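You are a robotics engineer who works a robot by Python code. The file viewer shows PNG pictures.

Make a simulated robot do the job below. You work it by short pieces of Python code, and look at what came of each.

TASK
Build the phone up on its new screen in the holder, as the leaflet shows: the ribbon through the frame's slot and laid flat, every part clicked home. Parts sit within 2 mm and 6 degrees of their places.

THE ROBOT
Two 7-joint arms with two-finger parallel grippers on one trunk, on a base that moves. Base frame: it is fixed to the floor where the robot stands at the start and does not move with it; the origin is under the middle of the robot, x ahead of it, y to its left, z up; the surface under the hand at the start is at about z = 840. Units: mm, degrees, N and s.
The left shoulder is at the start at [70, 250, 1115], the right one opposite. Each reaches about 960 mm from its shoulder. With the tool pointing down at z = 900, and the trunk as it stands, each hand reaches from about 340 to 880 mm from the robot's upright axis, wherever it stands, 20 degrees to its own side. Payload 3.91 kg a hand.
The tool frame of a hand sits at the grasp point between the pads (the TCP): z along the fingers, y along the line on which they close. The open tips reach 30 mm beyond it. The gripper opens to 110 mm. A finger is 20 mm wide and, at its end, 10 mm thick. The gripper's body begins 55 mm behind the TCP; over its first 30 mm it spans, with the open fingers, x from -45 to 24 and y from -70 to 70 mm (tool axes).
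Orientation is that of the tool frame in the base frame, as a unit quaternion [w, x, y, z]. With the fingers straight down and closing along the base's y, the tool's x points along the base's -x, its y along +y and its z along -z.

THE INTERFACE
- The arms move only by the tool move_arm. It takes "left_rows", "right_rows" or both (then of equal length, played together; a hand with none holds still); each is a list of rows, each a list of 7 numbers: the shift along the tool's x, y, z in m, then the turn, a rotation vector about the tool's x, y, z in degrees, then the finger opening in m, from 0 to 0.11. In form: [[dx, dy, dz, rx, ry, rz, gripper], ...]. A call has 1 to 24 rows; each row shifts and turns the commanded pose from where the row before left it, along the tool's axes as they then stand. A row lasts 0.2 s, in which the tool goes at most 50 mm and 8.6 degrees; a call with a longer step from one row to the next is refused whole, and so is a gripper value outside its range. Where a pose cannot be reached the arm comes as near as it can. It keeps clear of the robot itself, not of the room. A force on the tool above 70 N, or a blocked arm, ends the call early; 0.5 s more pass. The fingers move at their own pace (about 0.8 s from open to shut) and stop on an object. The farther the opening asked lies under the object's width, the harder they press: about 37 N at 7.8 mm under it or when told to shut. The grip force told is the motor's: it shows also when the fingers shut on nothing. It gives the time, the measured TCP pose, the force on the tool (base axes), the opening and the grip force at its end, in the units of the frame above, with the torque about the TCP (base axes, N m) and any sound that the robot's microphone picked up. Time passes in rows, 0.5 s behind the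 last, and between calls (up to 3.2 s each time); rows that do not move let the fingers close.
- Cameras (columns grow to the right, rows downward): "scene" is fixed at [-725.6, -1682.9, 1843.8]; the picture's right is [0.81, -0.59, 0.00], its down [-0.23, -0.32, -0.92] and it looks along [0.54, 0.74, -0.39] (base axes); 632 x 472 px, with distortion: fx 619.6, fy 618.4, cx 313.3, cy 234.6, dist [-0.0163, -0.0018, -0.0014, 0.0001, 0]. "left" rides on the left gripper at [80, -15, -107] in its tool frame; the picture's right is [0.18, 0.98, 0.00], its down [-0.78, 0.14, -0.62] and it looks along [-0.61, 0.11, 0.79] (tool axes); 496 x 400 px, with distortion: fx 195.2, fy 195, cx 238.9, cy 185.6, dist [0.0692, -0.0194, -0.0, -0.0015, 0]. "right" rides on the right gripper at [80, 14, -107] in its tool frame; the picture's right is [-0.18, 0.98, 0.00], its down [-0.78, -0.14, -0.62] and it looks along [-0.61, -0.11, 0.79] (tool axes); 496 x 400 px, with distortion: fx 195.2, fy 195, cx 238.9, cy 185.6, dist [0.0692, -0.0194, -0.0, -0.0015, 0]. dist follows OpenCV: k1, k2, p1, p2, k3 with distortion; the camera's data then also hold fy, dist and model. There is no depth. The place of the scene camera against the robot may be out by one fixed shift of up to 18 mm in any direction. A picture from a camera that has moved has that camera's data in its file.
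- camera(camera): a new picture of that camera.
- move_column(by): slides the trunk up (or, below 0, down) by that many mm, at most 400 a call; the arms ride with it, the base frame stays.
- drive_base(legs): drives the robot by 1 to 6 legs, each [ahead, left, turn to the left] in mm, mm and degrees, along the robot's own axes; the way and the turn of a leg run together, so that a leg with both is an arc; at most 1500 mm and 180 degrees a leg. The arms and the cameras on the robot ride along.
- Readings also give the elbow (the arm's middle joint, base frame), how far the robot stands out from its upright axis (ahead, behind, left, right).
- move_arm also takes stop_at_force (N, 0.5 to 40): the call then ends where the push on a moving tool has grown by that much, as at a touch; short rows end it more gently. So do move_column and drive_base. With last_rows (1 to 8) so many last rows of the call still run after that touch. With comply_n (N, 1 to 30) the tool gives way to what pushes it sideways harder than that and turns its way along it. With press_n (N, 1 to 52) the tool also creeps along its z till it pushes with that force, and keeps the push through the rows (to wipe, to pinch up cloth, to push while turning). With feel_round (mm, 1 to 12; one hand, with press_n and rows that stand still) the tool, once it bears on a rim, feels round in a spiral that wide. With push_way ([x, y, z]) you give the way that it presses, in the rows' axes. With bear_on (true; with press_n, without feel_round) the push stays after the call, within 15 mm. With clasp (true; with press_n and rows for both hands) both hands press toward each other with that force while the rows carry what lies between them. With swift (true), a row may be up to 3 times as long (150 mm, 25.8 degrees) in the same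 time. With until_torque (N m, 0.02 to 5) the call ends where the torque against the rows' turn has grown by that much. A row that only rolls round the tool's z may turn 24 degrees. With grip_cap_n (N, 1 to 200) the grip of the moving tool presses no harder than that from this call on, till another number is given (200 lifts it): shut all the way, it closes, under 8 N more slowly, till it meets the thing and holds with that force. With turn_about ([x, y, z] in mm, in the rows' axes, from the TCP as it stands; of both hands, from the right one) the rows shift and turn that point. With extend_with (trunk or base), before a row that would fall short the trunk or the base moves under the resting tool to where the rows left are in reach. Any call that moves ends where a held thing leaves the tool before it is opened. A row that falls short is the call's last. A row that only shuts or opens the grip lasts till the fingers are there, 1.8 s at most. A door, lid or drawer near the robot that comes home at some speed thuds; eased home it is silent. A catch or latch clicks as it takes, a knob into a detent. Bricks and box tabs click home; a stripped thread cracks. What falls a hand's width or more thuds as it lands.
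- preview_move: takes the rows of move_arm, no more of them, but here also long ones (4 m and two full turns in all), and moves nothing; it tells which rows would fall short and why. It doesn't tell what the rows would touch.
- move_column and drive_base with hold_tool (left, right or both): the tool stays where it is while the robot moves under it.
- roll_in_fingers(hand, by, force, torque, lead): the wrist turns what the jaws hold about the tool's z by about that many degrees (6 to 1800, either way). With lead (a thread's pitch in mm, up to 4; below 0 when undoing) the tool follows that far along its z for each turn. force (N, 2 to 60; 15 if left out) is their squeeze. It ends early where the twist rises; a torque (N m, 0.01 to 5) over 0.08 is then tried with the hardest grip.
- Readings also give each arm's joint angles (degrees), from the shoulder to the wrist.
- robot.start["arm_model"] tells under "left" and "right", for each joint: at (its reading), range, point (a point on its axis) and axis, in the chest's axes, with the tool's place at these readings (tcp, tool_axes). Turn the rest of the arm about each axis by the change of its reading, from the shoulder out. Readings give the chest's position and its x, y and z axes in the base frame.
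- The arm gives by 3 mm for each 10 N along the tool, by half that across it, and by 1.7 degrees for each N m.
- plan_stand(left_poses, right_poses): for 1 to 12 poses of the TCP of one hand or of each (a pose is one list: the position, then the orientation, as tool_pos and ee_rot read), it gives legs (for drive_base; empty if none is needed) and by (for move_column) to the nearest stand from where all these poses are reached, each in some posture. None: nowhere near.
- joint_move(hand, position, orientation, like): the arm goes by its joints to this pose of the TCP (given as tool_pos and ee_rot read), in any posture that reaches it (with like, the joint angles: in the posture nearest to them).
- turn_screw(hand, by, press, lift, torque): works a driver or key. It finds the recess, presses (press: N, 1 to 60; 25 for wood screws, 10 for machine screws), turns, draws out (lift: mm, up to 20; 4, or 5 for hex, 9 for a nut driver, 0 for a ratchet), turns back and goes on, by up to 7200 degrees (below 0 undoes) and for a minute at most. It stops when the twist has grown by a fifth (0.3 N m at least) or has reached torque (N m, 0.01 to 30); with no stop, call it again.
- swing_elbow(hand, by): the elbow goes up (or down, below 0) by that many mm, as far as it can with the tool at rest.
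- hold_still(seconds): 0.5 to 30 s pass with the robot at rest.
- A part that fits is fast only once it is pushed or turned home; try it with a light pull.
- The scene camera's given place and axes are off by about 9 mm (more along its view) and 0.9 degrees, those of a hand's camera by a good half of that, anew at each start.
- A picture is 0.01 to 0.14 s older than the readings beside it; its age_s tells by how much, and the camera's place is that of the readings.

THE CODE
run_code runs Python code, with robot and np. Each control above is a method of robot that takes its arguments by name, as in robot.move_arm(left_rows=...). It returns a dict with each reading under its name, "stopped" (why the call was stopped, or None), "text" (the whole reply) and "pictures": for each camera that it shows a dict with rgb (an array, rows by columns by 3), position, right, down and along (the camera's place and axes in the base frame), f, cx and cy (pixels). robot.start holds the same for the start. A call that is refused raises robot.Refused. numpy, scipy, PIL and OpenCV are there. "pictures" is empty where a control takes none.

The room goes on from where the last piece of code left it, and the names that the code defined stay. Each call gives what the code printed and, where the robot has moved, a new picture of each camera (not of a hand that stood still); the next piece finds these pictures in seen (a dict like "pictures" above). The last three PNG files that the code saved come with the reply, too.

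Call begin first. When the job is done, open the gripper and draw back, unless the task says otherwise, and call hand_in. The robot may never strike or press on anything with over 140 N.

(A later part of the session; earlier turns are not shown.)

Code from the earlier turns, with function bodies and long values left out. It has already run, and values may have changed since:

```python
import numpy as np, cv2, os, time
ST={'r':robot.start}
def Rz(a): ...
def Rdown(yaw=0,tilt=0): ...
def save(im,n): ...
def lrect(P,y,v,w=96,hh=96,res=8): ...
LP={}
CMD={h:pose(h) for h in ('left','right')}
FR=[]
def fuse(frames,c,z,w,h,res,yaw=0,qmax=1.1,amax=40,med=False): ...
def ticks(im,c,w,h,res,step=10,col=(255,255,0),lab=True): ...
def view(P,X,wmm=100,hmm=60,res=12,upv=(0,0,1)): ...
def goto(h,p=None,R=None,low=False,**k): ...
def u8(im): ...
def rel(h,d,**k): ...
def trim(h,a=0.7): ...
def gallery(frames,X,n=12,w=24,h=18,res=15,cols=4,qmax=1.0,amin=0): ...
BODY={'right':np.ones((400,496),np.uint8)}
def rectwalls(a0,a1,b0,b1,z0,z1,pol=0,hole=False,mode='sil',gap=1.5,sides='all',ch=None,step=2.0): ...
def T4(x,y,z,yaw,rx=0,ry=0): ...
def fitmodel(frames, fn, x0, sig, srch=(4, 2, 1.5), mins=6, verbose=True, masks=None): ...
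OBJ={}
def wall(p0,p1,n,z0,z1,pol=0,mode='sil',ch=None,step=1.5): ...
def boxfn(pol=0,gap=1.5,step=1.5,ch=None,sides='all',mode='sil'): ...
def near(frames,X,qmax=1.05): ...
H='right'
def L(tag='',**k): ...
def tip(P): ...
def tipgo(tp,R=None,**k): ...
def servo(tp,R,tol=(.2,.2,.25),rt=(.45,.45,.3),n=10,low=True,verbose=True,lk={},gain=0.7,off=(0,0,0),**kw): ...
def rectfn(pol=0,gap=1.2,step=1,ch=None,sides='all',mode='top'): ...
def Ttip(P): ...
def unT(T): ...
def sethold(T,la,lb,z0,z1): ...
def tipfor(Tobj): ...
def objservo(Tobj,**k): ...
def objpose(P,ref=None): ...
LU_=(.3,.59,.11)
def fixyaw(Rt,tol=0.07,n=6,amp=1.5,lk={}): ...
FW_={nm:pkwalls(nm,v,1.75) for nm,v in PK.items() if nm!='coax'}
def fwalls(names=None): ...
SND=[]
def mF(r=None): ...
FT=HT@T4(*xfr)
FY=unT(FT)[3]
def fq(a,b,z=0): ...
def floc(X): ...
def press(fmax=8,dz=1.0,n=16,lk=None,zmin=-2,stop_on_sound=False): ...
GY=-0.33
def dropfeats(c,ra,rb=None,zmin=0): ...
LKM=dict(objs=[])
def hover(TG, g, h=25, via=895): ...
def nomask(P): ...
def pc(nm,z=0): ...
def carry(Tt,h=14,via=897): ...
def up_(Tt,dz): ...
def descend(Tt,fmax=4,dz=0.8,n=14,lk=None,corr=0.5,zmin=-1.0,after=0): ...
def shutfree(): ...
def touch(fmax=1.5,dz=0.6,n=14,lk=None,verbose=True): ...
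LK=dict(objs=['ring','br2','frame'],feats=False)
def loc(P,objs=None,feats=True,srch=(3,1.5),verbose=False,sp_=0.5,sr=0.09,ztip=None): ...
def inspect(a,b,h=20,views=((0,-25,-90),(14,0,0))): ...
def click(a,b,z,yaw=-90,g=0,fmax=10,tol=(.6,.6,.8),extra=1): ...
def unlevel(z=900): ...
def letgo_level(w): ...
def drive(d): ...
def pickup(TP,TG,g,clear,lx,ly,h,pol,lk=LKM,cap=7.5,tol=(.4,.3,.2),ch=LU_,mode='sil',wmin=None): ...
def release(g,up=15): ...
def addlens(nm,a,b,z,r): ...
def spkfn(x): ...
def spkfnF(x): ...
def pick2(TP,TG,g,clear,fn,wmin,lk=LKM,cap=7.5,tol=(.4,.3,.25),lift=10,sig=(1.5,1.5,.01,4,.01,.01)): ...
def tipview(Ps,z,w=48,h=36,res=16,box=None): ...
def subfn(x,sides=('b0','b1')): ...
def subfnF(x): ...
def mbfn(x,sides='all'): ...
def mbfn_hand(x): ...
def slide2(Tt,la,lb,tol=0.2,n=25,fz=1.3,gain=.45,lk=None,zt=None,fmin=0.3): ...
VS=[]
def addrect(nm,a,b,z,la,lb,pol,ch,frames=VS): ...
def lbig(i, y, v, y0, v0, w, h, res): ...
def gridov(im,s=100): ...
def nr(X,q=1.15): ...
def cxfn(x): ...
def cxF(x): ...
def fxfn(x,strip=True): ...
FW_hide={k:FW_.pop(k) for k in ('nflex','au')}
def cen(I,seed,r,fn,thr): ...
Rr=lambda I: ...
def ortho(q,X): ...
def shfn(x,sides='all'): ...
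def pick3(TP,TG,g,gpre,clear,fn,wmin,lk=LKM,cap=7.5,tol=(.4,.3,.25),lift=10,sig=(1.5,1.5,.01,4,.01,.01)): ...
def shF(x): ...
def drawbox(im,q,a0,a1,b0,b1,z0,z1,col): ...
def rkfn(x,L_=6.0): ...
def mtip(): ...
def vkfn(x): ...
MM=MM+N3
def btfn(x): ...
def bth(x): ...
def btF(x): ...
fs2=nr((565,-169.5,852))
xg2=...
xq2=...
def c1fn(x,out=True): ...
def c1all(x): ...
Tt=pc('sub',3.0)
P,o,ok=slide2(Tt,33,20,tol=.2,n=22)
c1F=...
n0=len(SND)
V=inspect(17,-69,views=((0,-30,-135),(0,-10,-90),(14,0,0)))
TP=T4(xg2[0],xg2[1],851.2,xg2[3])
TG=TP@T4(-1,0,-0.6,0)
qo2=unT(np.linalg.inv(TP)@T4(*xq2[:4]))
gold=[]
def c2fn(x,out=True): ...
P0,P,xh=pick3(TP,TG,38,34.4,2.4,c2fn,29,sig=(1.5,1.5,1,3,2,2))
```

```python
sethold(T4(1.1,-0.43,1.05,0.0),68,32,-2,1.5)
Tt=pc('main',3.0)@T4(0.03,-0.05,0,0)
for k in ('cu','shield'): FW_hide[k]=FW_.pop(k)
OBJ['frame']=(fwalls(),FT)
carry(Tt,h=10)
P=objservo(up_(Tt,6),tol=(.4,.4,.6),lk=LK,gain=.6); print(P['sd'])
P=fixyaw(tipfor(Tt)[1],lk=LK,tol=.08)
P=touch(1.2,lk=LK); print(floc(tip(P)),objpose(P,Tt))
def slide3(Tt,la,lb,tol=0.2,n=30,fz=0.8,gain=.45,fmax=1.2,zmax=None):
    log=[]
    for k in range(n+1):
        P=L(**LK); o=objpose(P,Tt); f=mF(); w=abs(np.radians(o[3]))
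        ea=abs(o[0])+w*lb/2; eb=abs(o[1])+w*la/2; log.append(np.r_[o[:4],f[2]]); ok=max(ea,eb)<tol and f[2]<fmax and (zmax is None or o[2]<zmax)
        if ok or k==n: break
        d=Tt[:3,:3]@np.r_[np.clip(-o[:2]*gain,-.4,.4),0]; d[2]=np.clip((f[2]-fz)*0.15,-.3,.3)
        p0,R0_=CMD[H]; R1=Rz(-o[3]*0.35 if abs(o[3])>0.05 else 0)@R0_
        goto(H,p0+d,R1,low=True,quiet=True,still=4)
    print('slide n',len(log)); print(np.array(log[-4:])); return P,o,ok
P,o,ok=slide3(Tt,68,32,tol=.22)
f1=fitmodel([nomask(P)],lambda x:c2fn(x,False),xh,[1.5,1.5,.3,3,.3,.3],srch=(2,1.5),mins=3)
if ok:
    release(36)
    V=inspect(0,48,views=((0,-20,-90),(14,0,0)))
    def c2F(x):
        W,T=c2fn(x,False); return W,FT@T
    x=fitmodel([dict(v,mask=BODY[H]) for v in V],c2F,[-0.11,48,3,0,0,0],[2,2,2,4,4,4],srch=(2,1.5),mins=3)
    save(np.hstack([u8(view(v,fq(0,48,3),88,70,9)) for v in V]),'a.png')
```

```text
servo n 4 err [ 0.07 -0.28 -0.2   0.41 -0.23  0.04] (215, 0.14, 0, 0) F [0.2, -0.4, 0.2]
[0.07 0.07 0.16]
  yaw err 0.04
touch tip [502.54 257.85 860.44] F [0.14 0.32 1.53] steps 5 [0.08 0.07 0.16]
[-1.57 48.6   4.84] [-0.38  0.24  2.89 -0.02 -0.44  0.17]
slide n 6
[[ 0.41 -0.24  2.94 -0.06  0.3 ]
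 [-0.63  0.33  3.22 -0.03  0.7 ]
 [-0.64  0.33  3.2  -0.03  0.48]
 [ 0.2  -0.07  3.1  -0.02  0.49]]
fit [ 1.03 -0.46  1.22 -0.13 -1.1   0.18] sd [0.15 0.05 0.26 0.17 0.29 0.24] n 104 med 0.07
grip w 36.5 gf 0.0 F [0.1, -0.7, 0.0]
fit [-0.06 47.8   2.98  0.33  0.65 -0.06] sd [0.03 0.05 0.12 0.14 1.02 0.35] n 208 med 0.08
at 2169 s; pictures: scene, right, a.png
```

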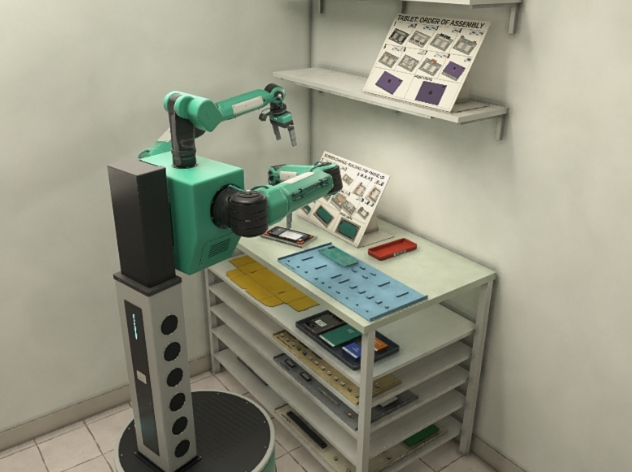

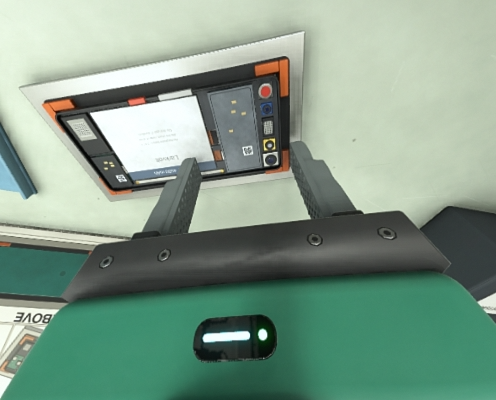

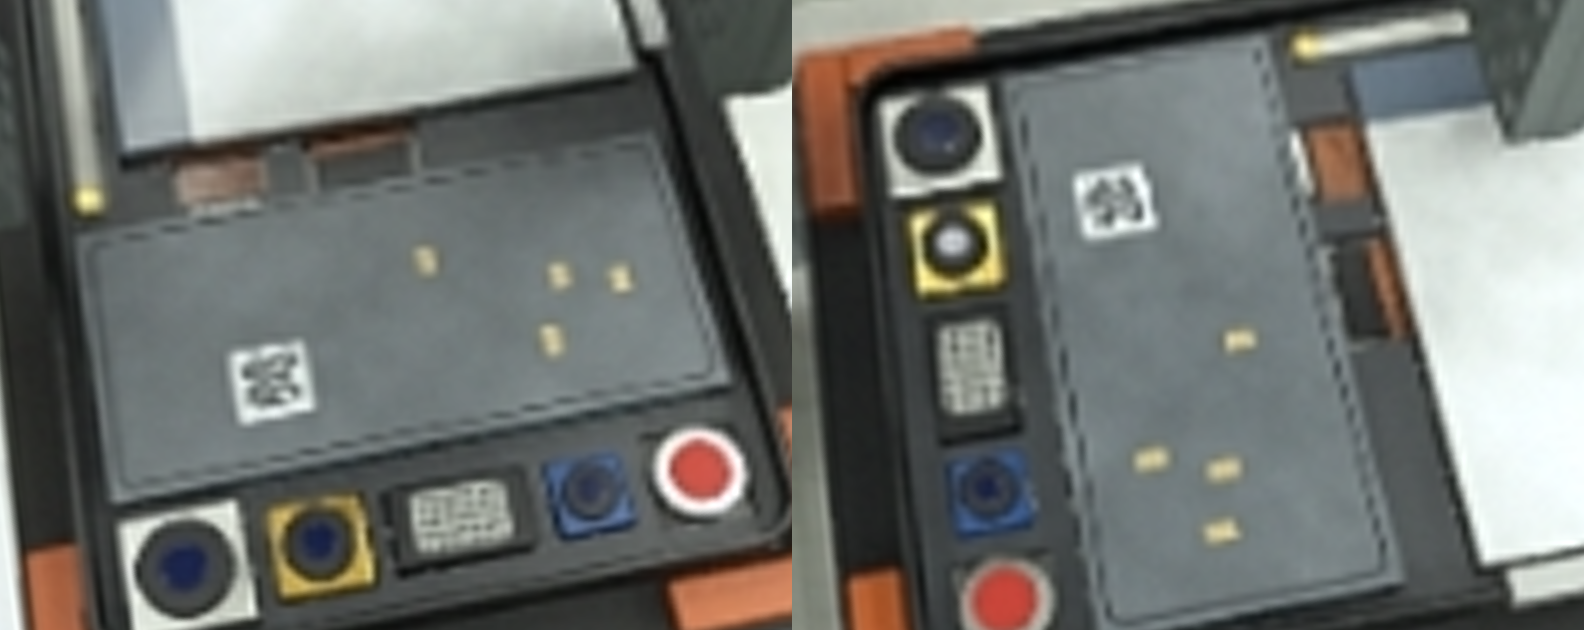

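```python
ok=click(0,48,4.2,yaw=0,fmax=12)
V=inspect(0,0,views=((14,48,0),(30,-20,0),(0,-40,-90)))
x=fitmodel([dict(v,mask=BODY[H]) for v in V],c2F,[-0.11,48,3,0,0,0],[2,2,2,4,4,4],srch=(2,1.5),mins=3)
VF=V
save(u8(fuse(V,fq(0,0,0)[:2],FT[2,3]+4.3,176,86,9,yaw=FY)),'a.png')
save(np.hstack([u8(lrect(LP[11],356,48,96,96,6)),u8(lrect(LP[12],234,48,166,96,6))]),'b.png')
save(u8(lrect(LP[13],68,48,176,96,9)),'c.png')
```

```text
[ 0.04 48.48  6.78] F [-0.03  0.12  0.05]
   [-0.4  48.12  5.53] F [ 0.23 -0.03  0.09]
   [-0.1  48.44  4.63] F [-0.05  0.23 -0.49]
   >> heard: snap
   [-0.12 48.33  4.41] F [-0.33 -0.02  2.35]
clicked
fit [-0.15 47.84  2.91  0.41 -0.23  0.31] sd [0.03 0.04 0.1  0.11 0.84 0.26] n 264 med 0.12
at 2188 s; pictures: scene, right, a.png, b.png, c.png
```

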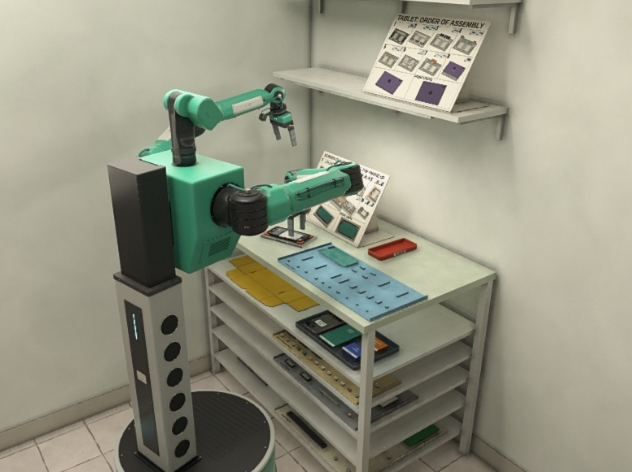

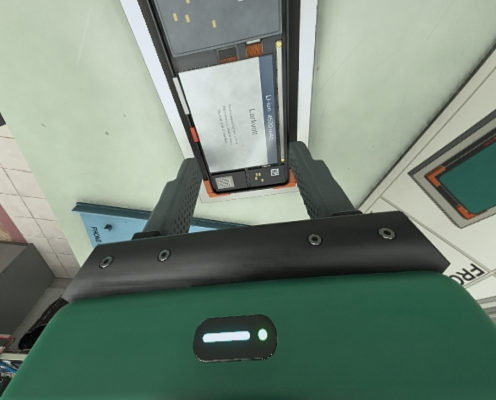

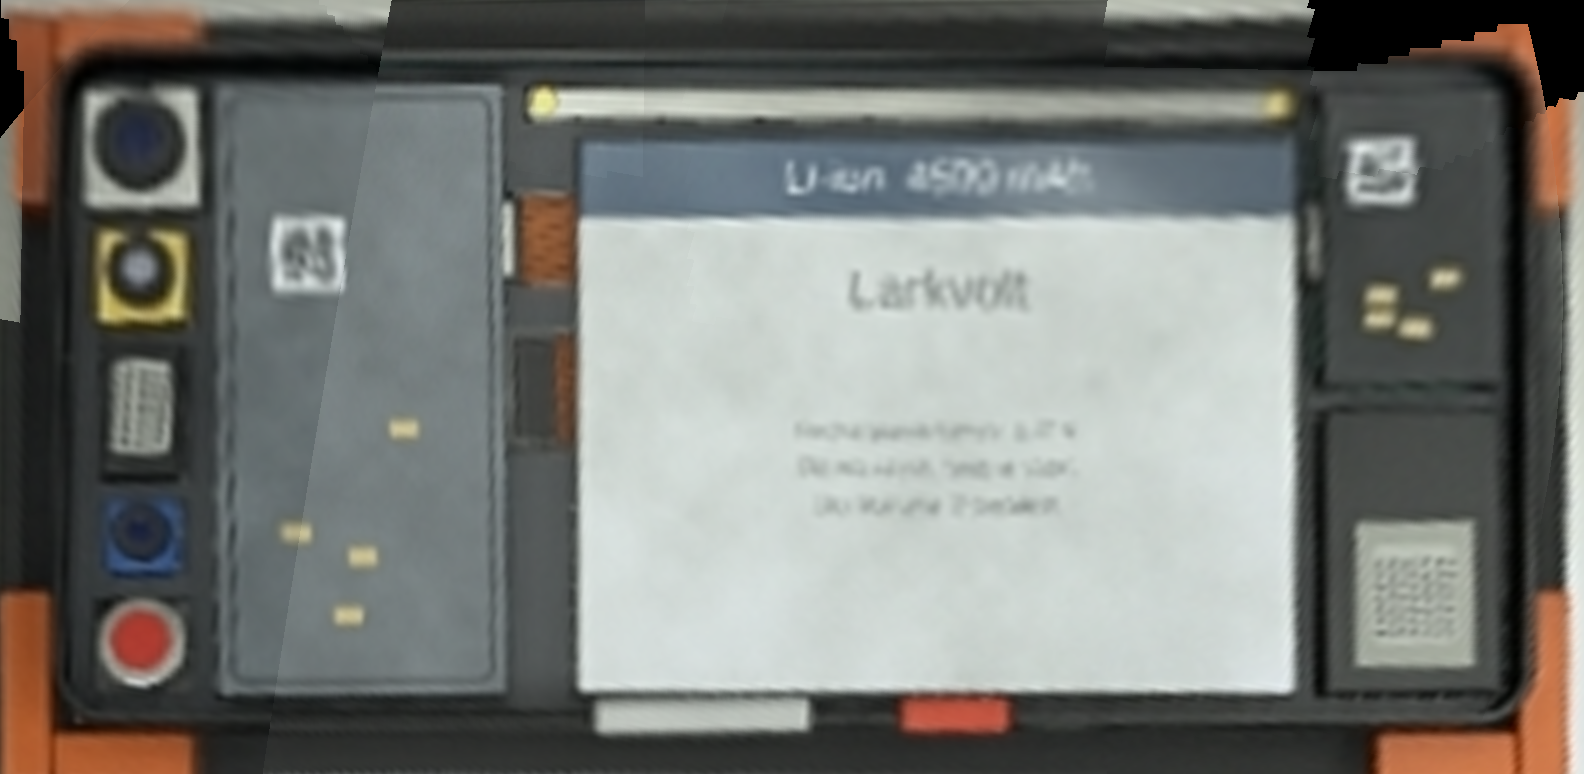

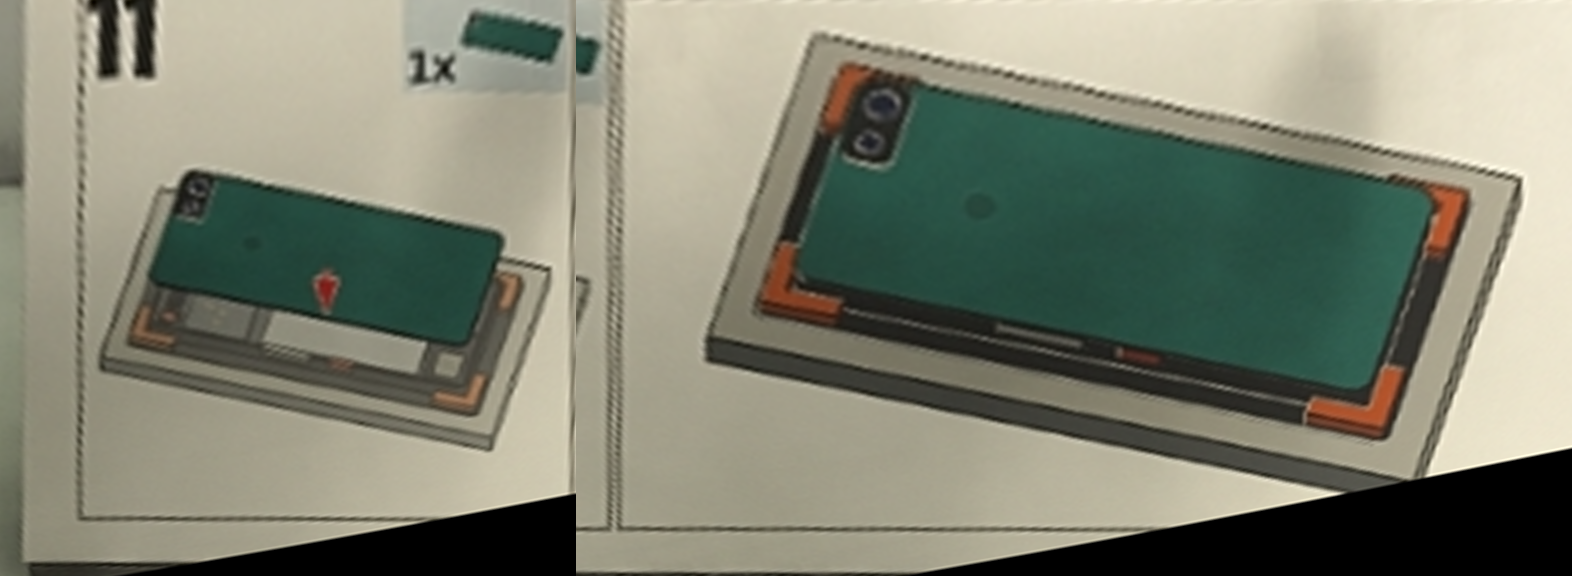

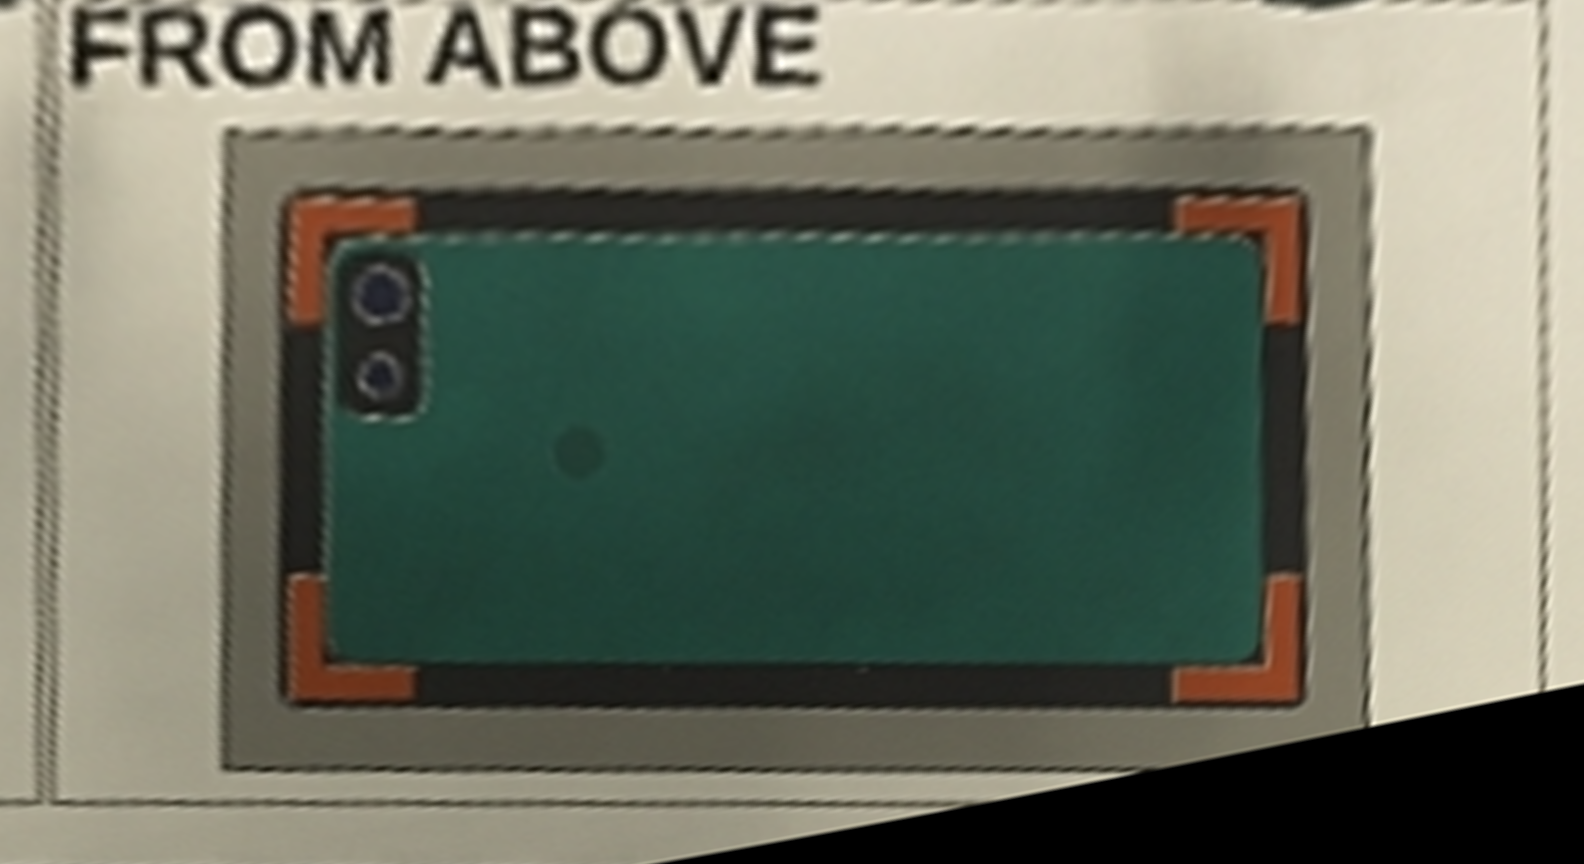

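```python
rel(H,[0,0,25],low=True,step=10,quiet=True)
N4=[]
for tp,yw in (((569,-40,884),-90),((569,-120,884),-90),((569,-170,884),-90),((600,-50,884),0),((540,-50,884),0)):
    tipgo(tp,Rdown(yw),g=105,quiet=True,still=2,step=30,astep=6); trim(H,.4); N4.append(L('m3',**LKM)); print(N4[-1]['q'],N4[-1]['sd'])
MM=MM+N4
fs=list({id(p):p for X in ((569,10,852),(569,-47,852),(569,-110,852)) for p in near(MM,X,1.15)}.values()); print(len(fs))
xbk=fitmodel(fs,boxfn(pol=1,ch=(0.5,0,0.5),gap=9,step=2),[569,-47,851.2,-1.5,75,164.5,1.2],[3,3,2,3,1,1,1],srch=(5,3,1.5),mins=4)
save(ticks(u8(fuse(fs,(569,-47),852.4,190,100,8.3)),(569,-47),190,100,8.3),'a.png')
save(np.vstack([gallery(MM,(535,-125,852),n=4,w=40,h=28,res=10,qmax=1.3,amin=45),gallery(MM,(532,-47,852),n=4,w=40,h=28,res=10,qmax=1.3,amin=45),gallery(MM,(590,25,852),n=4,w=40,h=28,res=10,qmax=1.3,amin=25)]),'b.png')
```

```text
(0, 0, 26, 0.06) [0.11 0.08 0.25]
(0, 0, 0, 0) [0.5 0.5 0.5]
(0, 0, 2, 0.04) [0.15 0.14 0.28]
(0, 0, 3, 0.11) [0.09 0.13 0.17]
(0, 0, 12, 0.12) [0.09 0.08 0.27]
19
fit [569.32 -47.48 845.63  -1.11  75.63 165.13   5.9 ] sd [0.02 0.02 0.06 0.02 0.04 0.05 0.08] n 2040 med 0.27
at 2199 s; pictures: scene, right, a.png, b.png
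```

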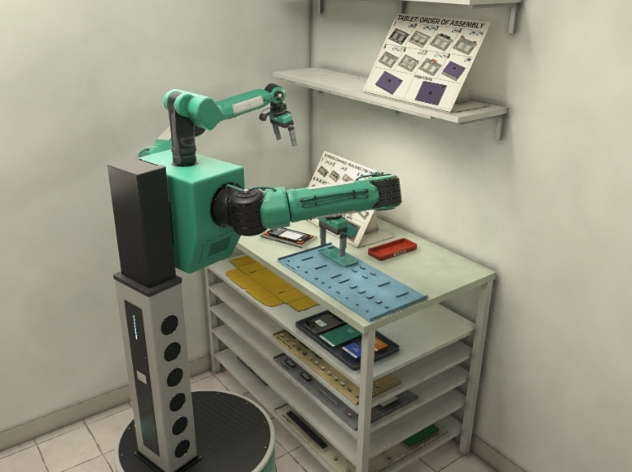

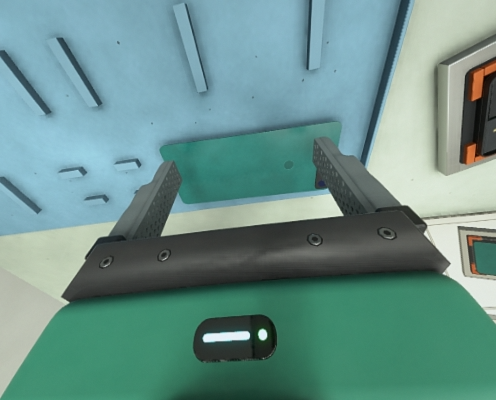

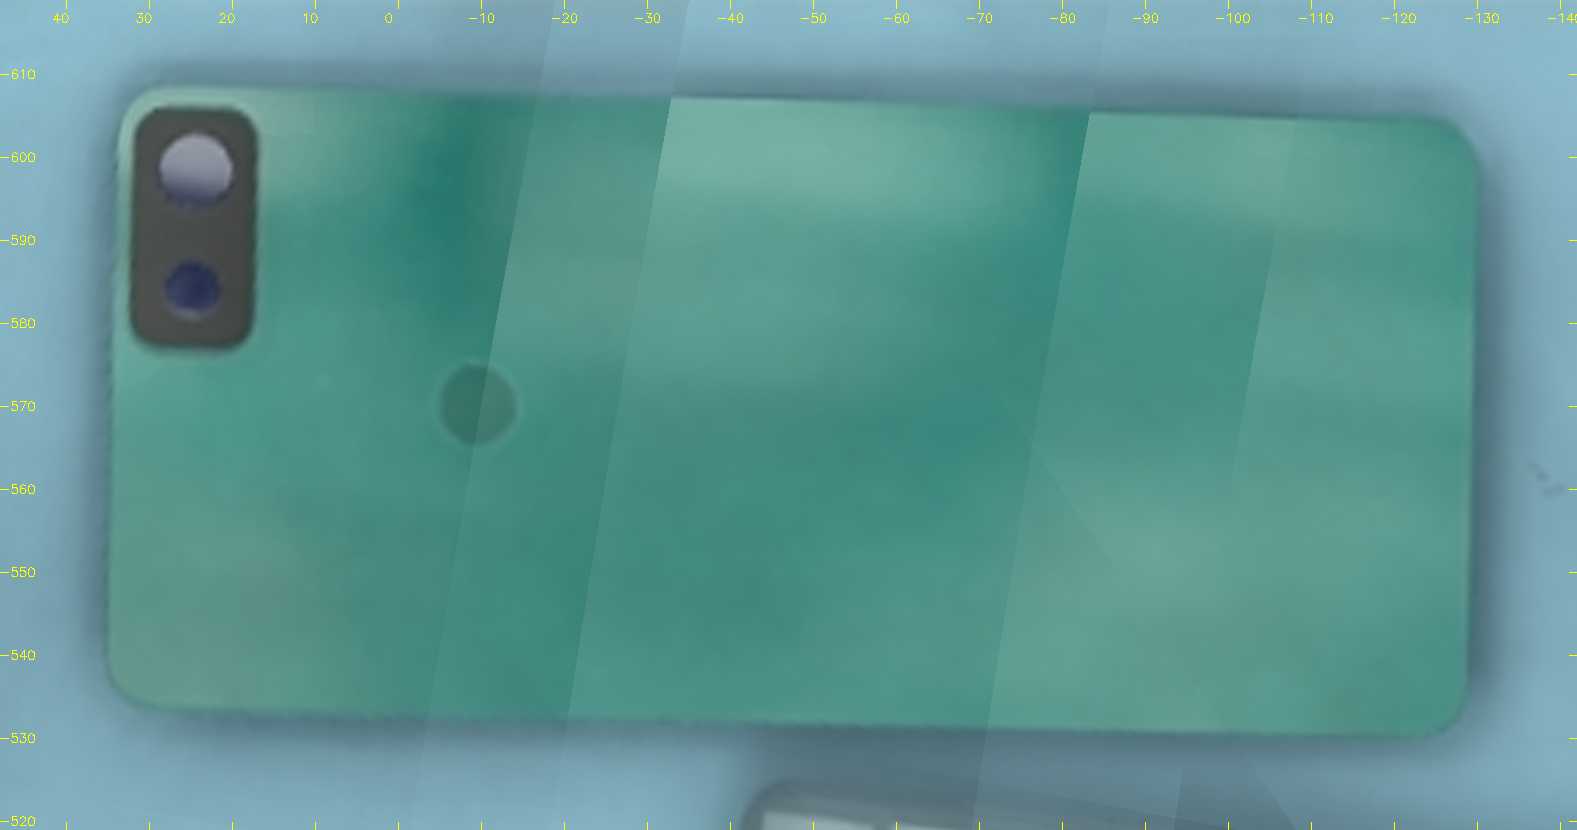

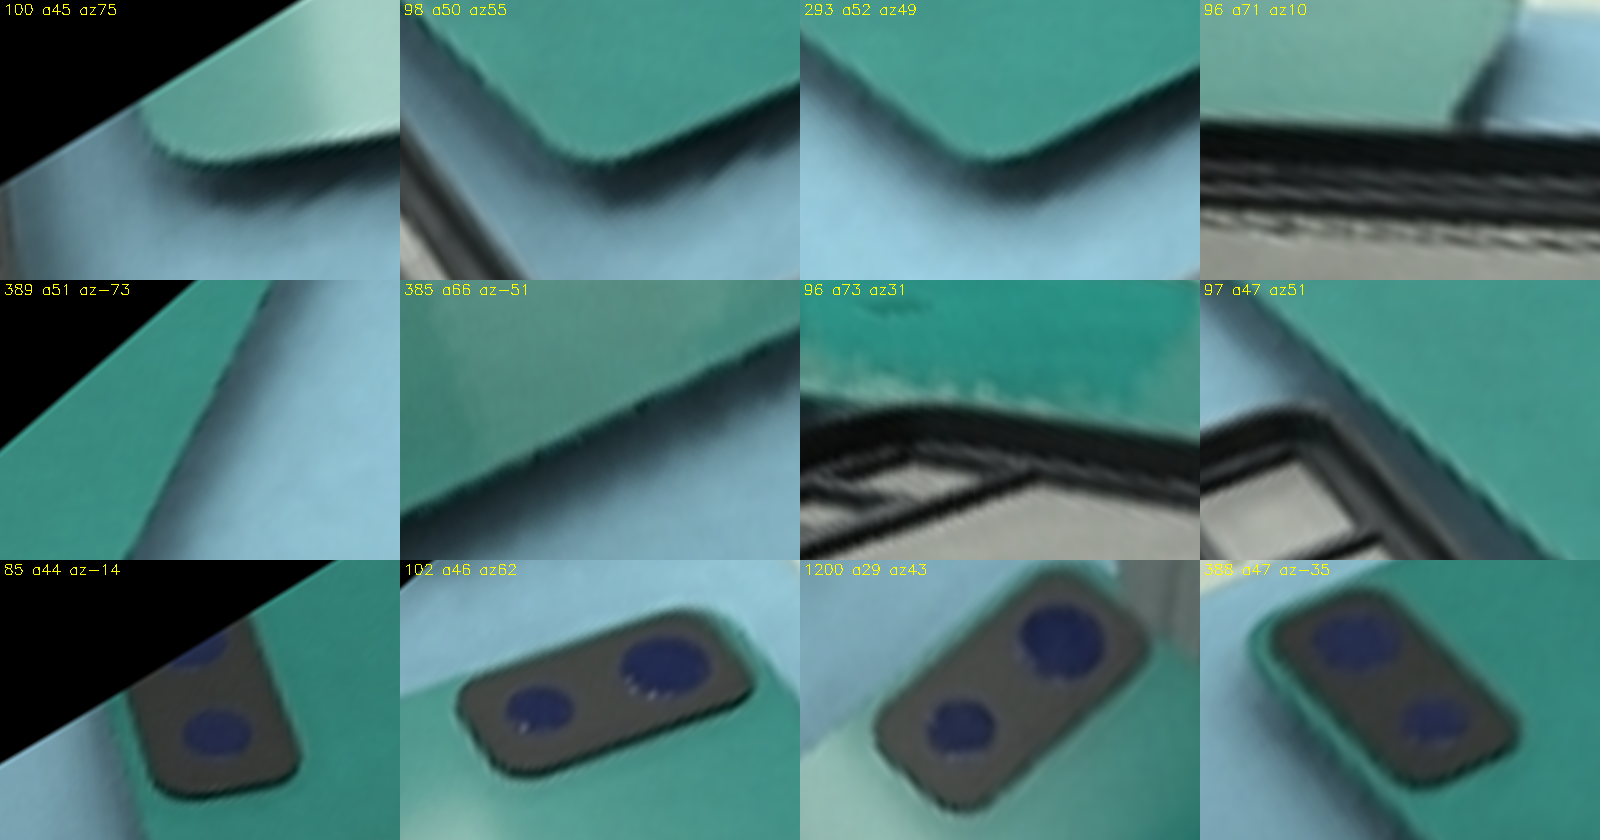

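```python
fs3=[p for p in fs if p['id']<1190]
GB=(0,-1,1)
xbk=fitmodel(fs3,rectfn(pol=1,ch=GB,gap=9,step=2),[569.3,-47.5,852.2,-1.3,75,164.5],[3,3,2,3,1,1],srch=(3,1.5),mins=3)
xbm=fitmodel(fs3,rectfn(pol=1,ch=(-1,1,0),gap=4,step=1),[591.4,24.7,853.5,-1.3,29,15],[2,2,2,0,1,1],srch=(2,1.5),mins=3)
TP=T4(xbk[0],xbk[1],851.1,xbk[3]); bo=unT(np.linalg.inv(TP)@T4(*xbm[:4])); print(bo); zb=xbk[2]-851.1
def bkfn(x,ch=GB,pol=1):
    W=rectwalls(-xbk[4]/2,xbk[4]/2,-xbk[5]/2,xbk[5]/2,zb,zb,pol=pol,gap=9,step=1.5,ch=ch,mode='top')
    W+=rectwalls(bo[0]-xbm[4]/2,bo[0]+xbm[4]/2,bo[1]-xbm[5]/2,bo[1]+xbm[5]/2,bo[2],bo[2],pol=1,gap=4,step=1,ch=(-1,1,0),mode='top')
    return W,T4(*x[:6])
OBJ['back']=(bkfn(np.zeros(6))[0],TP); LKB=dict(objs=['back'])
TG=TP@T4(0,0,-0.7,-90)
hover(TG,83,16); P=L(**LKB); print(P['q'],P['sd'],unT(np.linalg.inv(Ttip(P))@TP))
```

```text
fit [569.1  -47.42 852.11  -1.1   75.06 164.33] sd [0.02 0.02 0.03 0.02 0.03 0.04] n 1615 med 0.17
fit [590.67  24.77 852.84  -1.3   29.04  15.08] sd [0.05 0.03 0.06 0.   0.09 0.05] n 223 med 0.11
[20.18 72.59  1.74 -0.2   0.    0.  ]
(299, 0.18, 16, 0.08) [0.04 0.03 0.09] [ -0.42  -0.12 -15.64  89.81   0.38  -0.05]
at 2204 s; pictures: scene, right
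```

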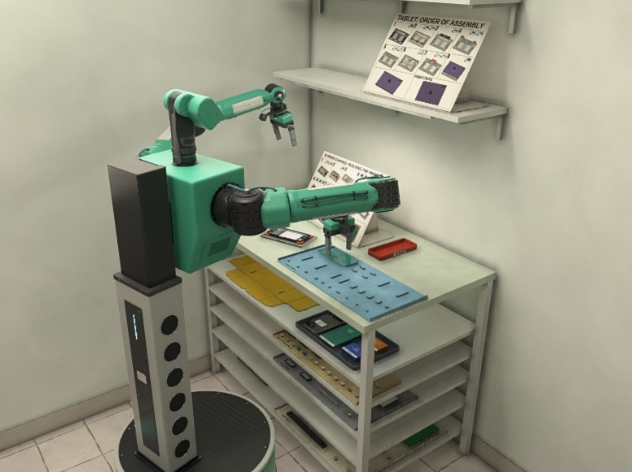

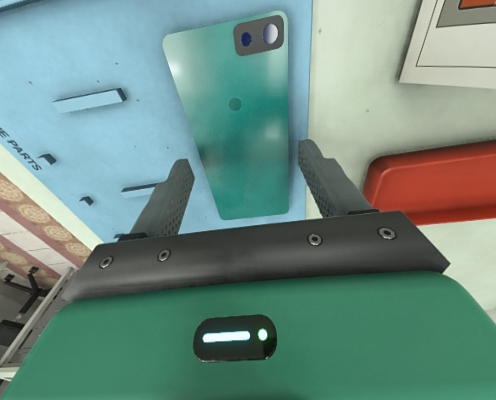

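```python
P0,P,xh=pick3(TP,TG,81,77.6,2.4,bkfn,72,lk=LKB,cap=10,sig=(1.5,1.5,1,3,2,2),lift=5)
print(ST['r'][H+'_grasp_force'],mF())
save(tipview([P0,P],1.8,w=100,h=180,res=5),'a.png')
```

```text
servo n 5 err [-0.33  0.14  0.15  0.12  0.23 -0.22] (229, 0.18, 10, 0.28) F [0.6, -0.5, 0.1]
grip w 77.5 gf 0.1 F [-0.4, 0.7, 0.4]
before [-0.17 -0.26  0.19 89.78  0.24 -0.18]
fit [-0.2  -0.05 -0.39 89.68  0.34  1.36] sd [0.02 0.07 0.11 0.03 0.11 0.4 ] n 278 med 0.13
shut w 74.4 gf 9.6 F [ 0.2   0.12 -0.19]
shut [-0.35 -0.43  0.18 89.74 -0.12 -0.04]
fit [-0.25 -0.09 -0.11 89.92 -0.01  0.9 ] sd [0.02 0.06 0.11 0.03 0.11 0.39] n 264 med 0.11
bias [-0.02  0.21 -0.57 -0.1   0.11  1.54] in hand [-0.23 -0.3   0.47 90.03 -0.11 -0.64] w 74.4
9.2 [-1.2 -0.4 -0.5]
at 2213 s; pictures: scene, right, a.png
```

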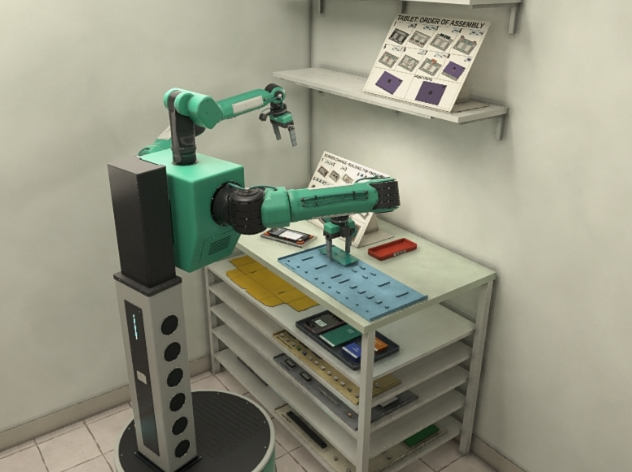

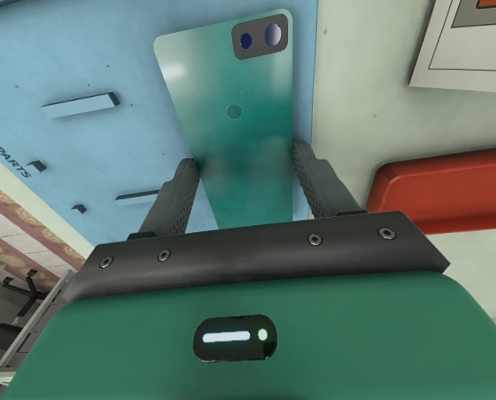

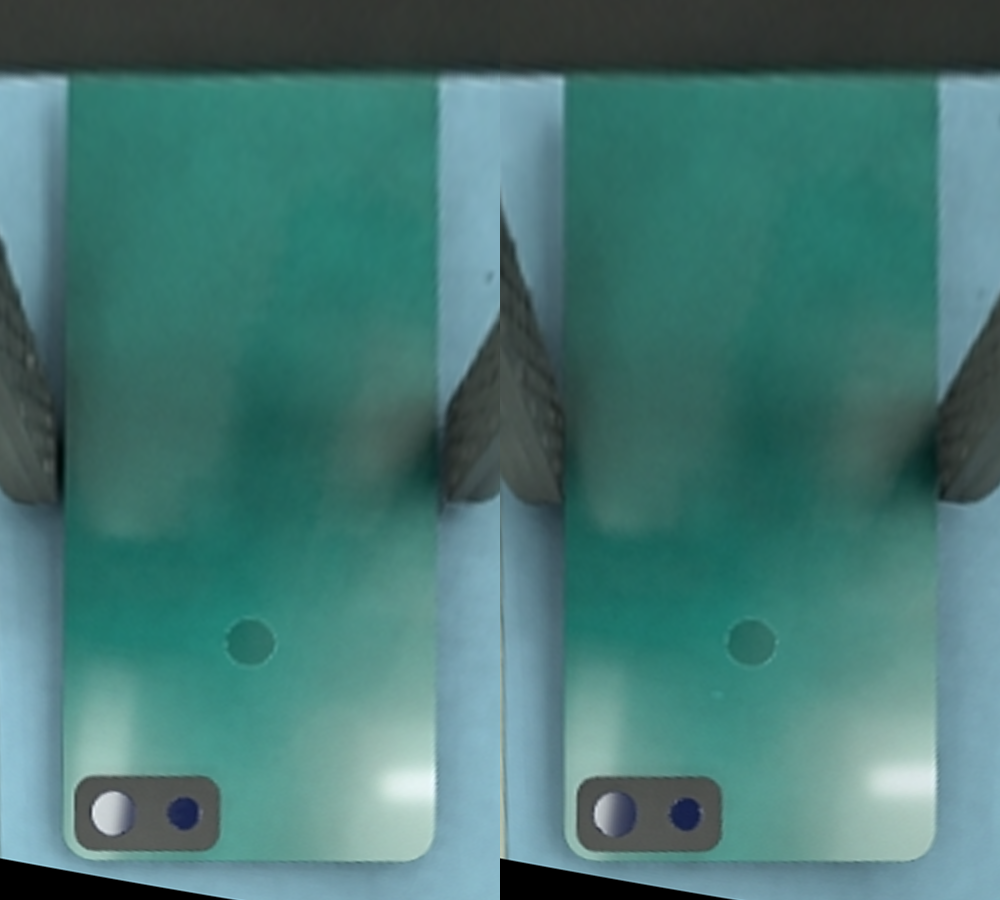

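```python
del OBJ['back']; dropfeats(xbk[:2],42,86,848)
sethold(T4(-0.24,-0.3,0.2,89.98),75,164.5,-0.5,2)
Tt=FT@T4(-0.1,0,6.0,0)
LK0=LK; LK=dict(objs=['ring','br2'],feats=False)
carry(Tt,h=12)
P=objservo(up_(Tt,6),tol=(.4,.4,.6),lk=LK,gain=.6); print(P['sd'])
P=fixyaw(tipfor(Tt)[1],lk=LK,tol=.08); print(objpose(P,Tt))
def bmfn(x): W,T=bkfn(x); return W[4:],T
f1=fitmodel([nomask(P)],bmfn,[-.24,-.1,-.1,90,0,0],[1.5,1.5,1,.01,.01,.01],srch=(2,1.5),mins=3)
save(tipview([P],1.3,w=130,h=210,res=5),'a.png')
```

```text
servo n 2 err [-0.28  0.04  0.21  0.08  0.24 -0.14] (36, 0.08, 0, 0) F [0.5, 0.0, -0.3]
[0.11 0.1  0.37]
  yaw err -0.14  yaw err -0.16  yaw err -0.03
[ 0.53  0.49  7.3   0.03 -0.15 -0.09]
fit [-0.26  0.03 -0.14 90.    0.   -0.  ] sd [0.03 0.06 0.32 0.01 0.01 0.01] n 60 med 0.07
at 2222 s; pictures: scene, right, a.png
```

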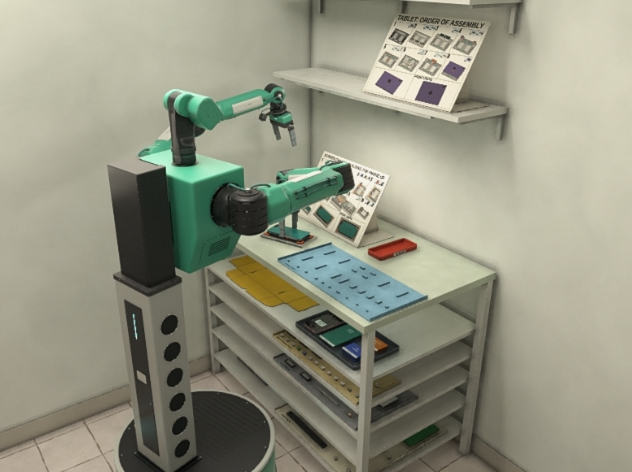

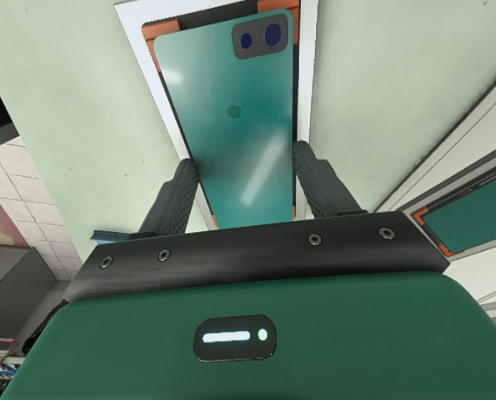

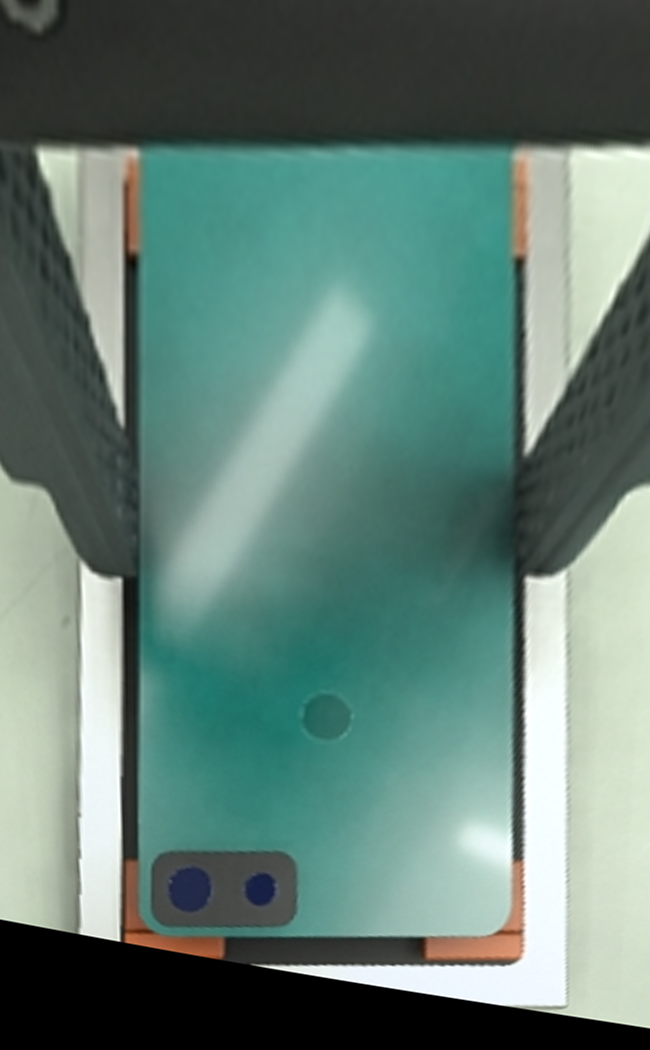

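```python
print(list(OBJ))
P=L(**LK); print(objpose(P,Tt),P['q'],P['sd'])
if 'hout' in OBJ:
    P=L(objs=['ring','br2','hout'],feats=False); print(objpose(P,Tt),P['q'],P['sd'])
    # consistency on an earlier, well localised view
    Q=dict(VF[2]); t0=tip(Q).copy(); Q=loc(Q,objs=['ring','br2','hout'],feats=False); print(tip(Q)-t0)
    Q=dict(VF[2]); Q=loc(Q,objs=['ring','br2'],feats=False); print(tip(Q)-t0)
```

```text
['holder', 'hout', 'br', 'frame', 'ring', 'br2']
[ 0.53  0.49  7.3   0.03 -0.15 -0.09] (23, 0.14, 0, 0) [0.15 0.11 0.46]
[ 0.57  0.47  7.49  0.03 -0.13 -0.09] (96, 0.16, 0, 0) [0.09 0.07 0.17]
[ 0.13 -0.44  0.11]
[ 0.09 -0.41  0.08]
at 2222 s; pictures: none, as the robot has not moved
```

```python
rec=[p for p in FR if p['tag']=='insp' and p['id']>1095]
Qs=[]
for p in rec:
    Q=dict(p); t0=tip(Q).copy(); Q=loc(Q,objs=['ring','br2','hout'],feats=False); Qs.append(Q); print(p['id'],np.round((tip(Q)-t0)@FT[:3,:3],2),end=' | ')
print()
xo_=fitmodel(Qs,lambda x:(fwalls(['grille','dot','cam1','ear','bat']),FT@T4(*x)),[0,0,0,0],[1,1,1,1],srch=(2,1.5),mins=4)
old=[loc(dict(p),objs=['ring','br2','hout'],feats=False) for p in VS]
xo0=fitmodel(old,lambda x:(fwalls(['grille','dot','cam1','ear']),FT@T4(*x)),[0,0,0,0],[1,1,1,1],srch=(2,1.5),mins=4)
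```

```text
1117 [-0.05  0.19  0.06] | 1118 [-0.08 -0.02  0.12] | 1119 [-0.11 -0.05 -0.02] | 1146 [-0.1  -0.08  0.22] | 1147 [-0.08 -0.08 -0.04] | 1148 [-0.08 -0.13 -0.02] | 1160 [-0.16 -0.17 -0.1 ] | 1161 [-0.17 -0.17  0.19] | 1162 [-0.06 -0.13 -0.07] | 1184 [-0.01 -0.12  0.45] | 1185 [ 0.08 -0.58 -0.17] | 1194 [ 0.06 -0.52 -0.2 ] | 1195 [-0.04 -0.36  0.12] | 1196 [-0.05 -0.45  0.11] | 
fit [-0.1  -0.24  0.07 -0.19] sd [0.01 0.01 0.02 0.01] n 1865 med 0.22
fit [ 0.07  0.12  0.04 -0.01] sd [0.02 0.02 0.04 0.01] n 536 med 0.15
at 2222 s; pictures: none, as the robot has not moved
```

```python
xo_=fitmodel(Qs[-4:],lambda x:(fwalls(['grille','dot','cam1','ear','bat']),FT@T4(*x)),[0,0,0,0],[1,1,1,1],srch=(2,1.5),mins=4)
xo1=fitmodel(Qs[3:9],lambda x:(fwalls(['grille','dot','cam1','ear','bat']),FT@T4(*x)),[0,0,0,0],[1,1,1,1],srch=(2,1.5),mins=4)
LK=dict(objs=['ring','br2','hout'],feats=False)
d=xo_-xo0; print(d)
Tt=FT@T4(-0.1+xo_[0],xo_[1]-0.06,6.0,xo_[3])
P=objservo(up_(Tt,3.0),tol=(.25,.25,.5),lk=LK,gain=.5); print(P['sd'])
P=fixyaw(tipfor(Tt)[1],lk=LK,tol=.08); print(objpose(P,Tt))
P,o,f=descend(Tt,fmax=1.5,dz=0.5,n=12,corr=.4,zmin=-1.0)
```

```text
fit [-0.07 -0.45 -0.04 -0.14] sd [0.03 0.02 0.04 0.02] n 615 med 0.16
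fit [-0.07 -0.2   0.02 -0.26] sd [0.02 0.02 0.03 0.02] n 642 med 0.12
[-0.14 -0.57 -0.08 -0.13]
  servo n 3 err [ 0.13  0.1   0.01 -0.11  0.12 -0.16] (121, 0.14, 0, 0) F [-0.4, 0.8, -0.9]
[0.07 0.06 0.15]
  yaw err -0.16  yaw err 0.01
[-0.24  0.29  2.84 -0.01 -0.32  0.14]
   [-0.44 -0.03  2.87 -0.04 -0.32  0.13] F [ 0.01 -0.11 -0.11]
   [-0.1   0.23  1.66  0.01 -0.27  0.07] F [ 0.08 -0.07 -0.64]
   [-0.09  0.23  1.66  0.02 -0.27  0.07] F [0.13 0.15 0.29]
   [-0.09  0.23  1.64  0.02 -0.27  0.07] F [-0.03 -0.02 -0.2 ]
   [-0.31  0.15  0.69 -0.   -0.3   0.06] F [ 0.37 -0.05  0.37]
   [-0.28  0.12  0.66 -0.   -0.3   0.07] F [ 0.1   0.44 -0.29]
   [-0.2   0.18  0.45 -0.01 -0.31  0.14] F [-0.61 -0.39  2.7 ]
at 2232 s; pictures: scene, right
```

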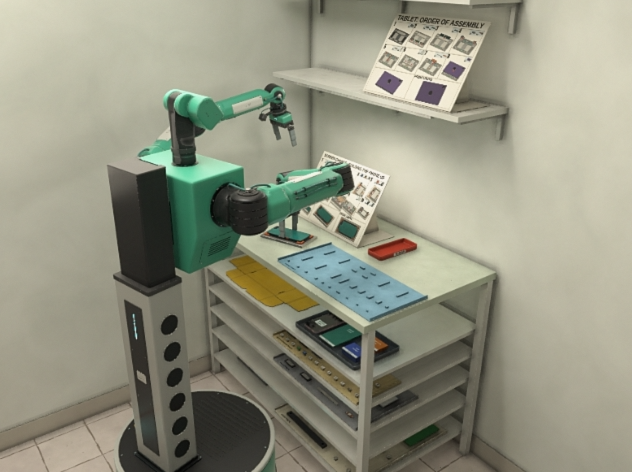

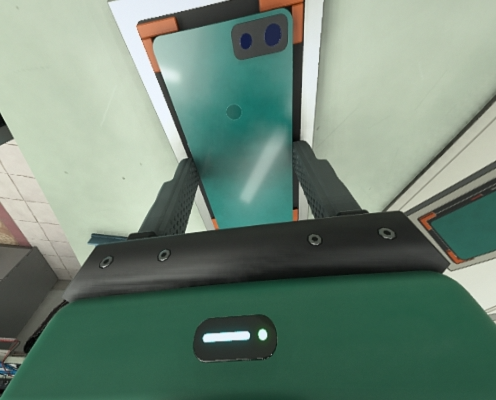

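```python
n0=len(SND)
rel(H,[0,0,.3],low=True,quiet=True,still=3); print(mF())
release(81)
V=inspect(0,0,views=((0,-20,-90),(20,40,0),(20,-40,0)))
def bkF(x):
    W,T=bkfn(x,ch=(-1,1,0),pol=-1); return W,FT@T
x=fitmodel([dict(v,mask=BODY[H]) for v in V],bkF,[-.2,-.5,6,0,0,0],[2,2,2,2,1,1],srch=(2,1.5),mins=4); print(SND[n0:])
save(u8(fuse(V,fq(0,0,0)[:2],FT[2,3]+7,186,96,8.5,yaw=FY,amax=50)),'a.png')
```

```text
[ 0.14 -0.14  2.65]
grip w 81.3 gf 0.2 F [0.2, 0.2, 0.2]
fit [-0.07 -0.17  5.41  0.04  0.33  0.35] sd [0.02 0.04 0.04 0.02 0.05 0.08] n 857 med 0.22
[]
at 2242 s; pictures: scene, right, a.png
```

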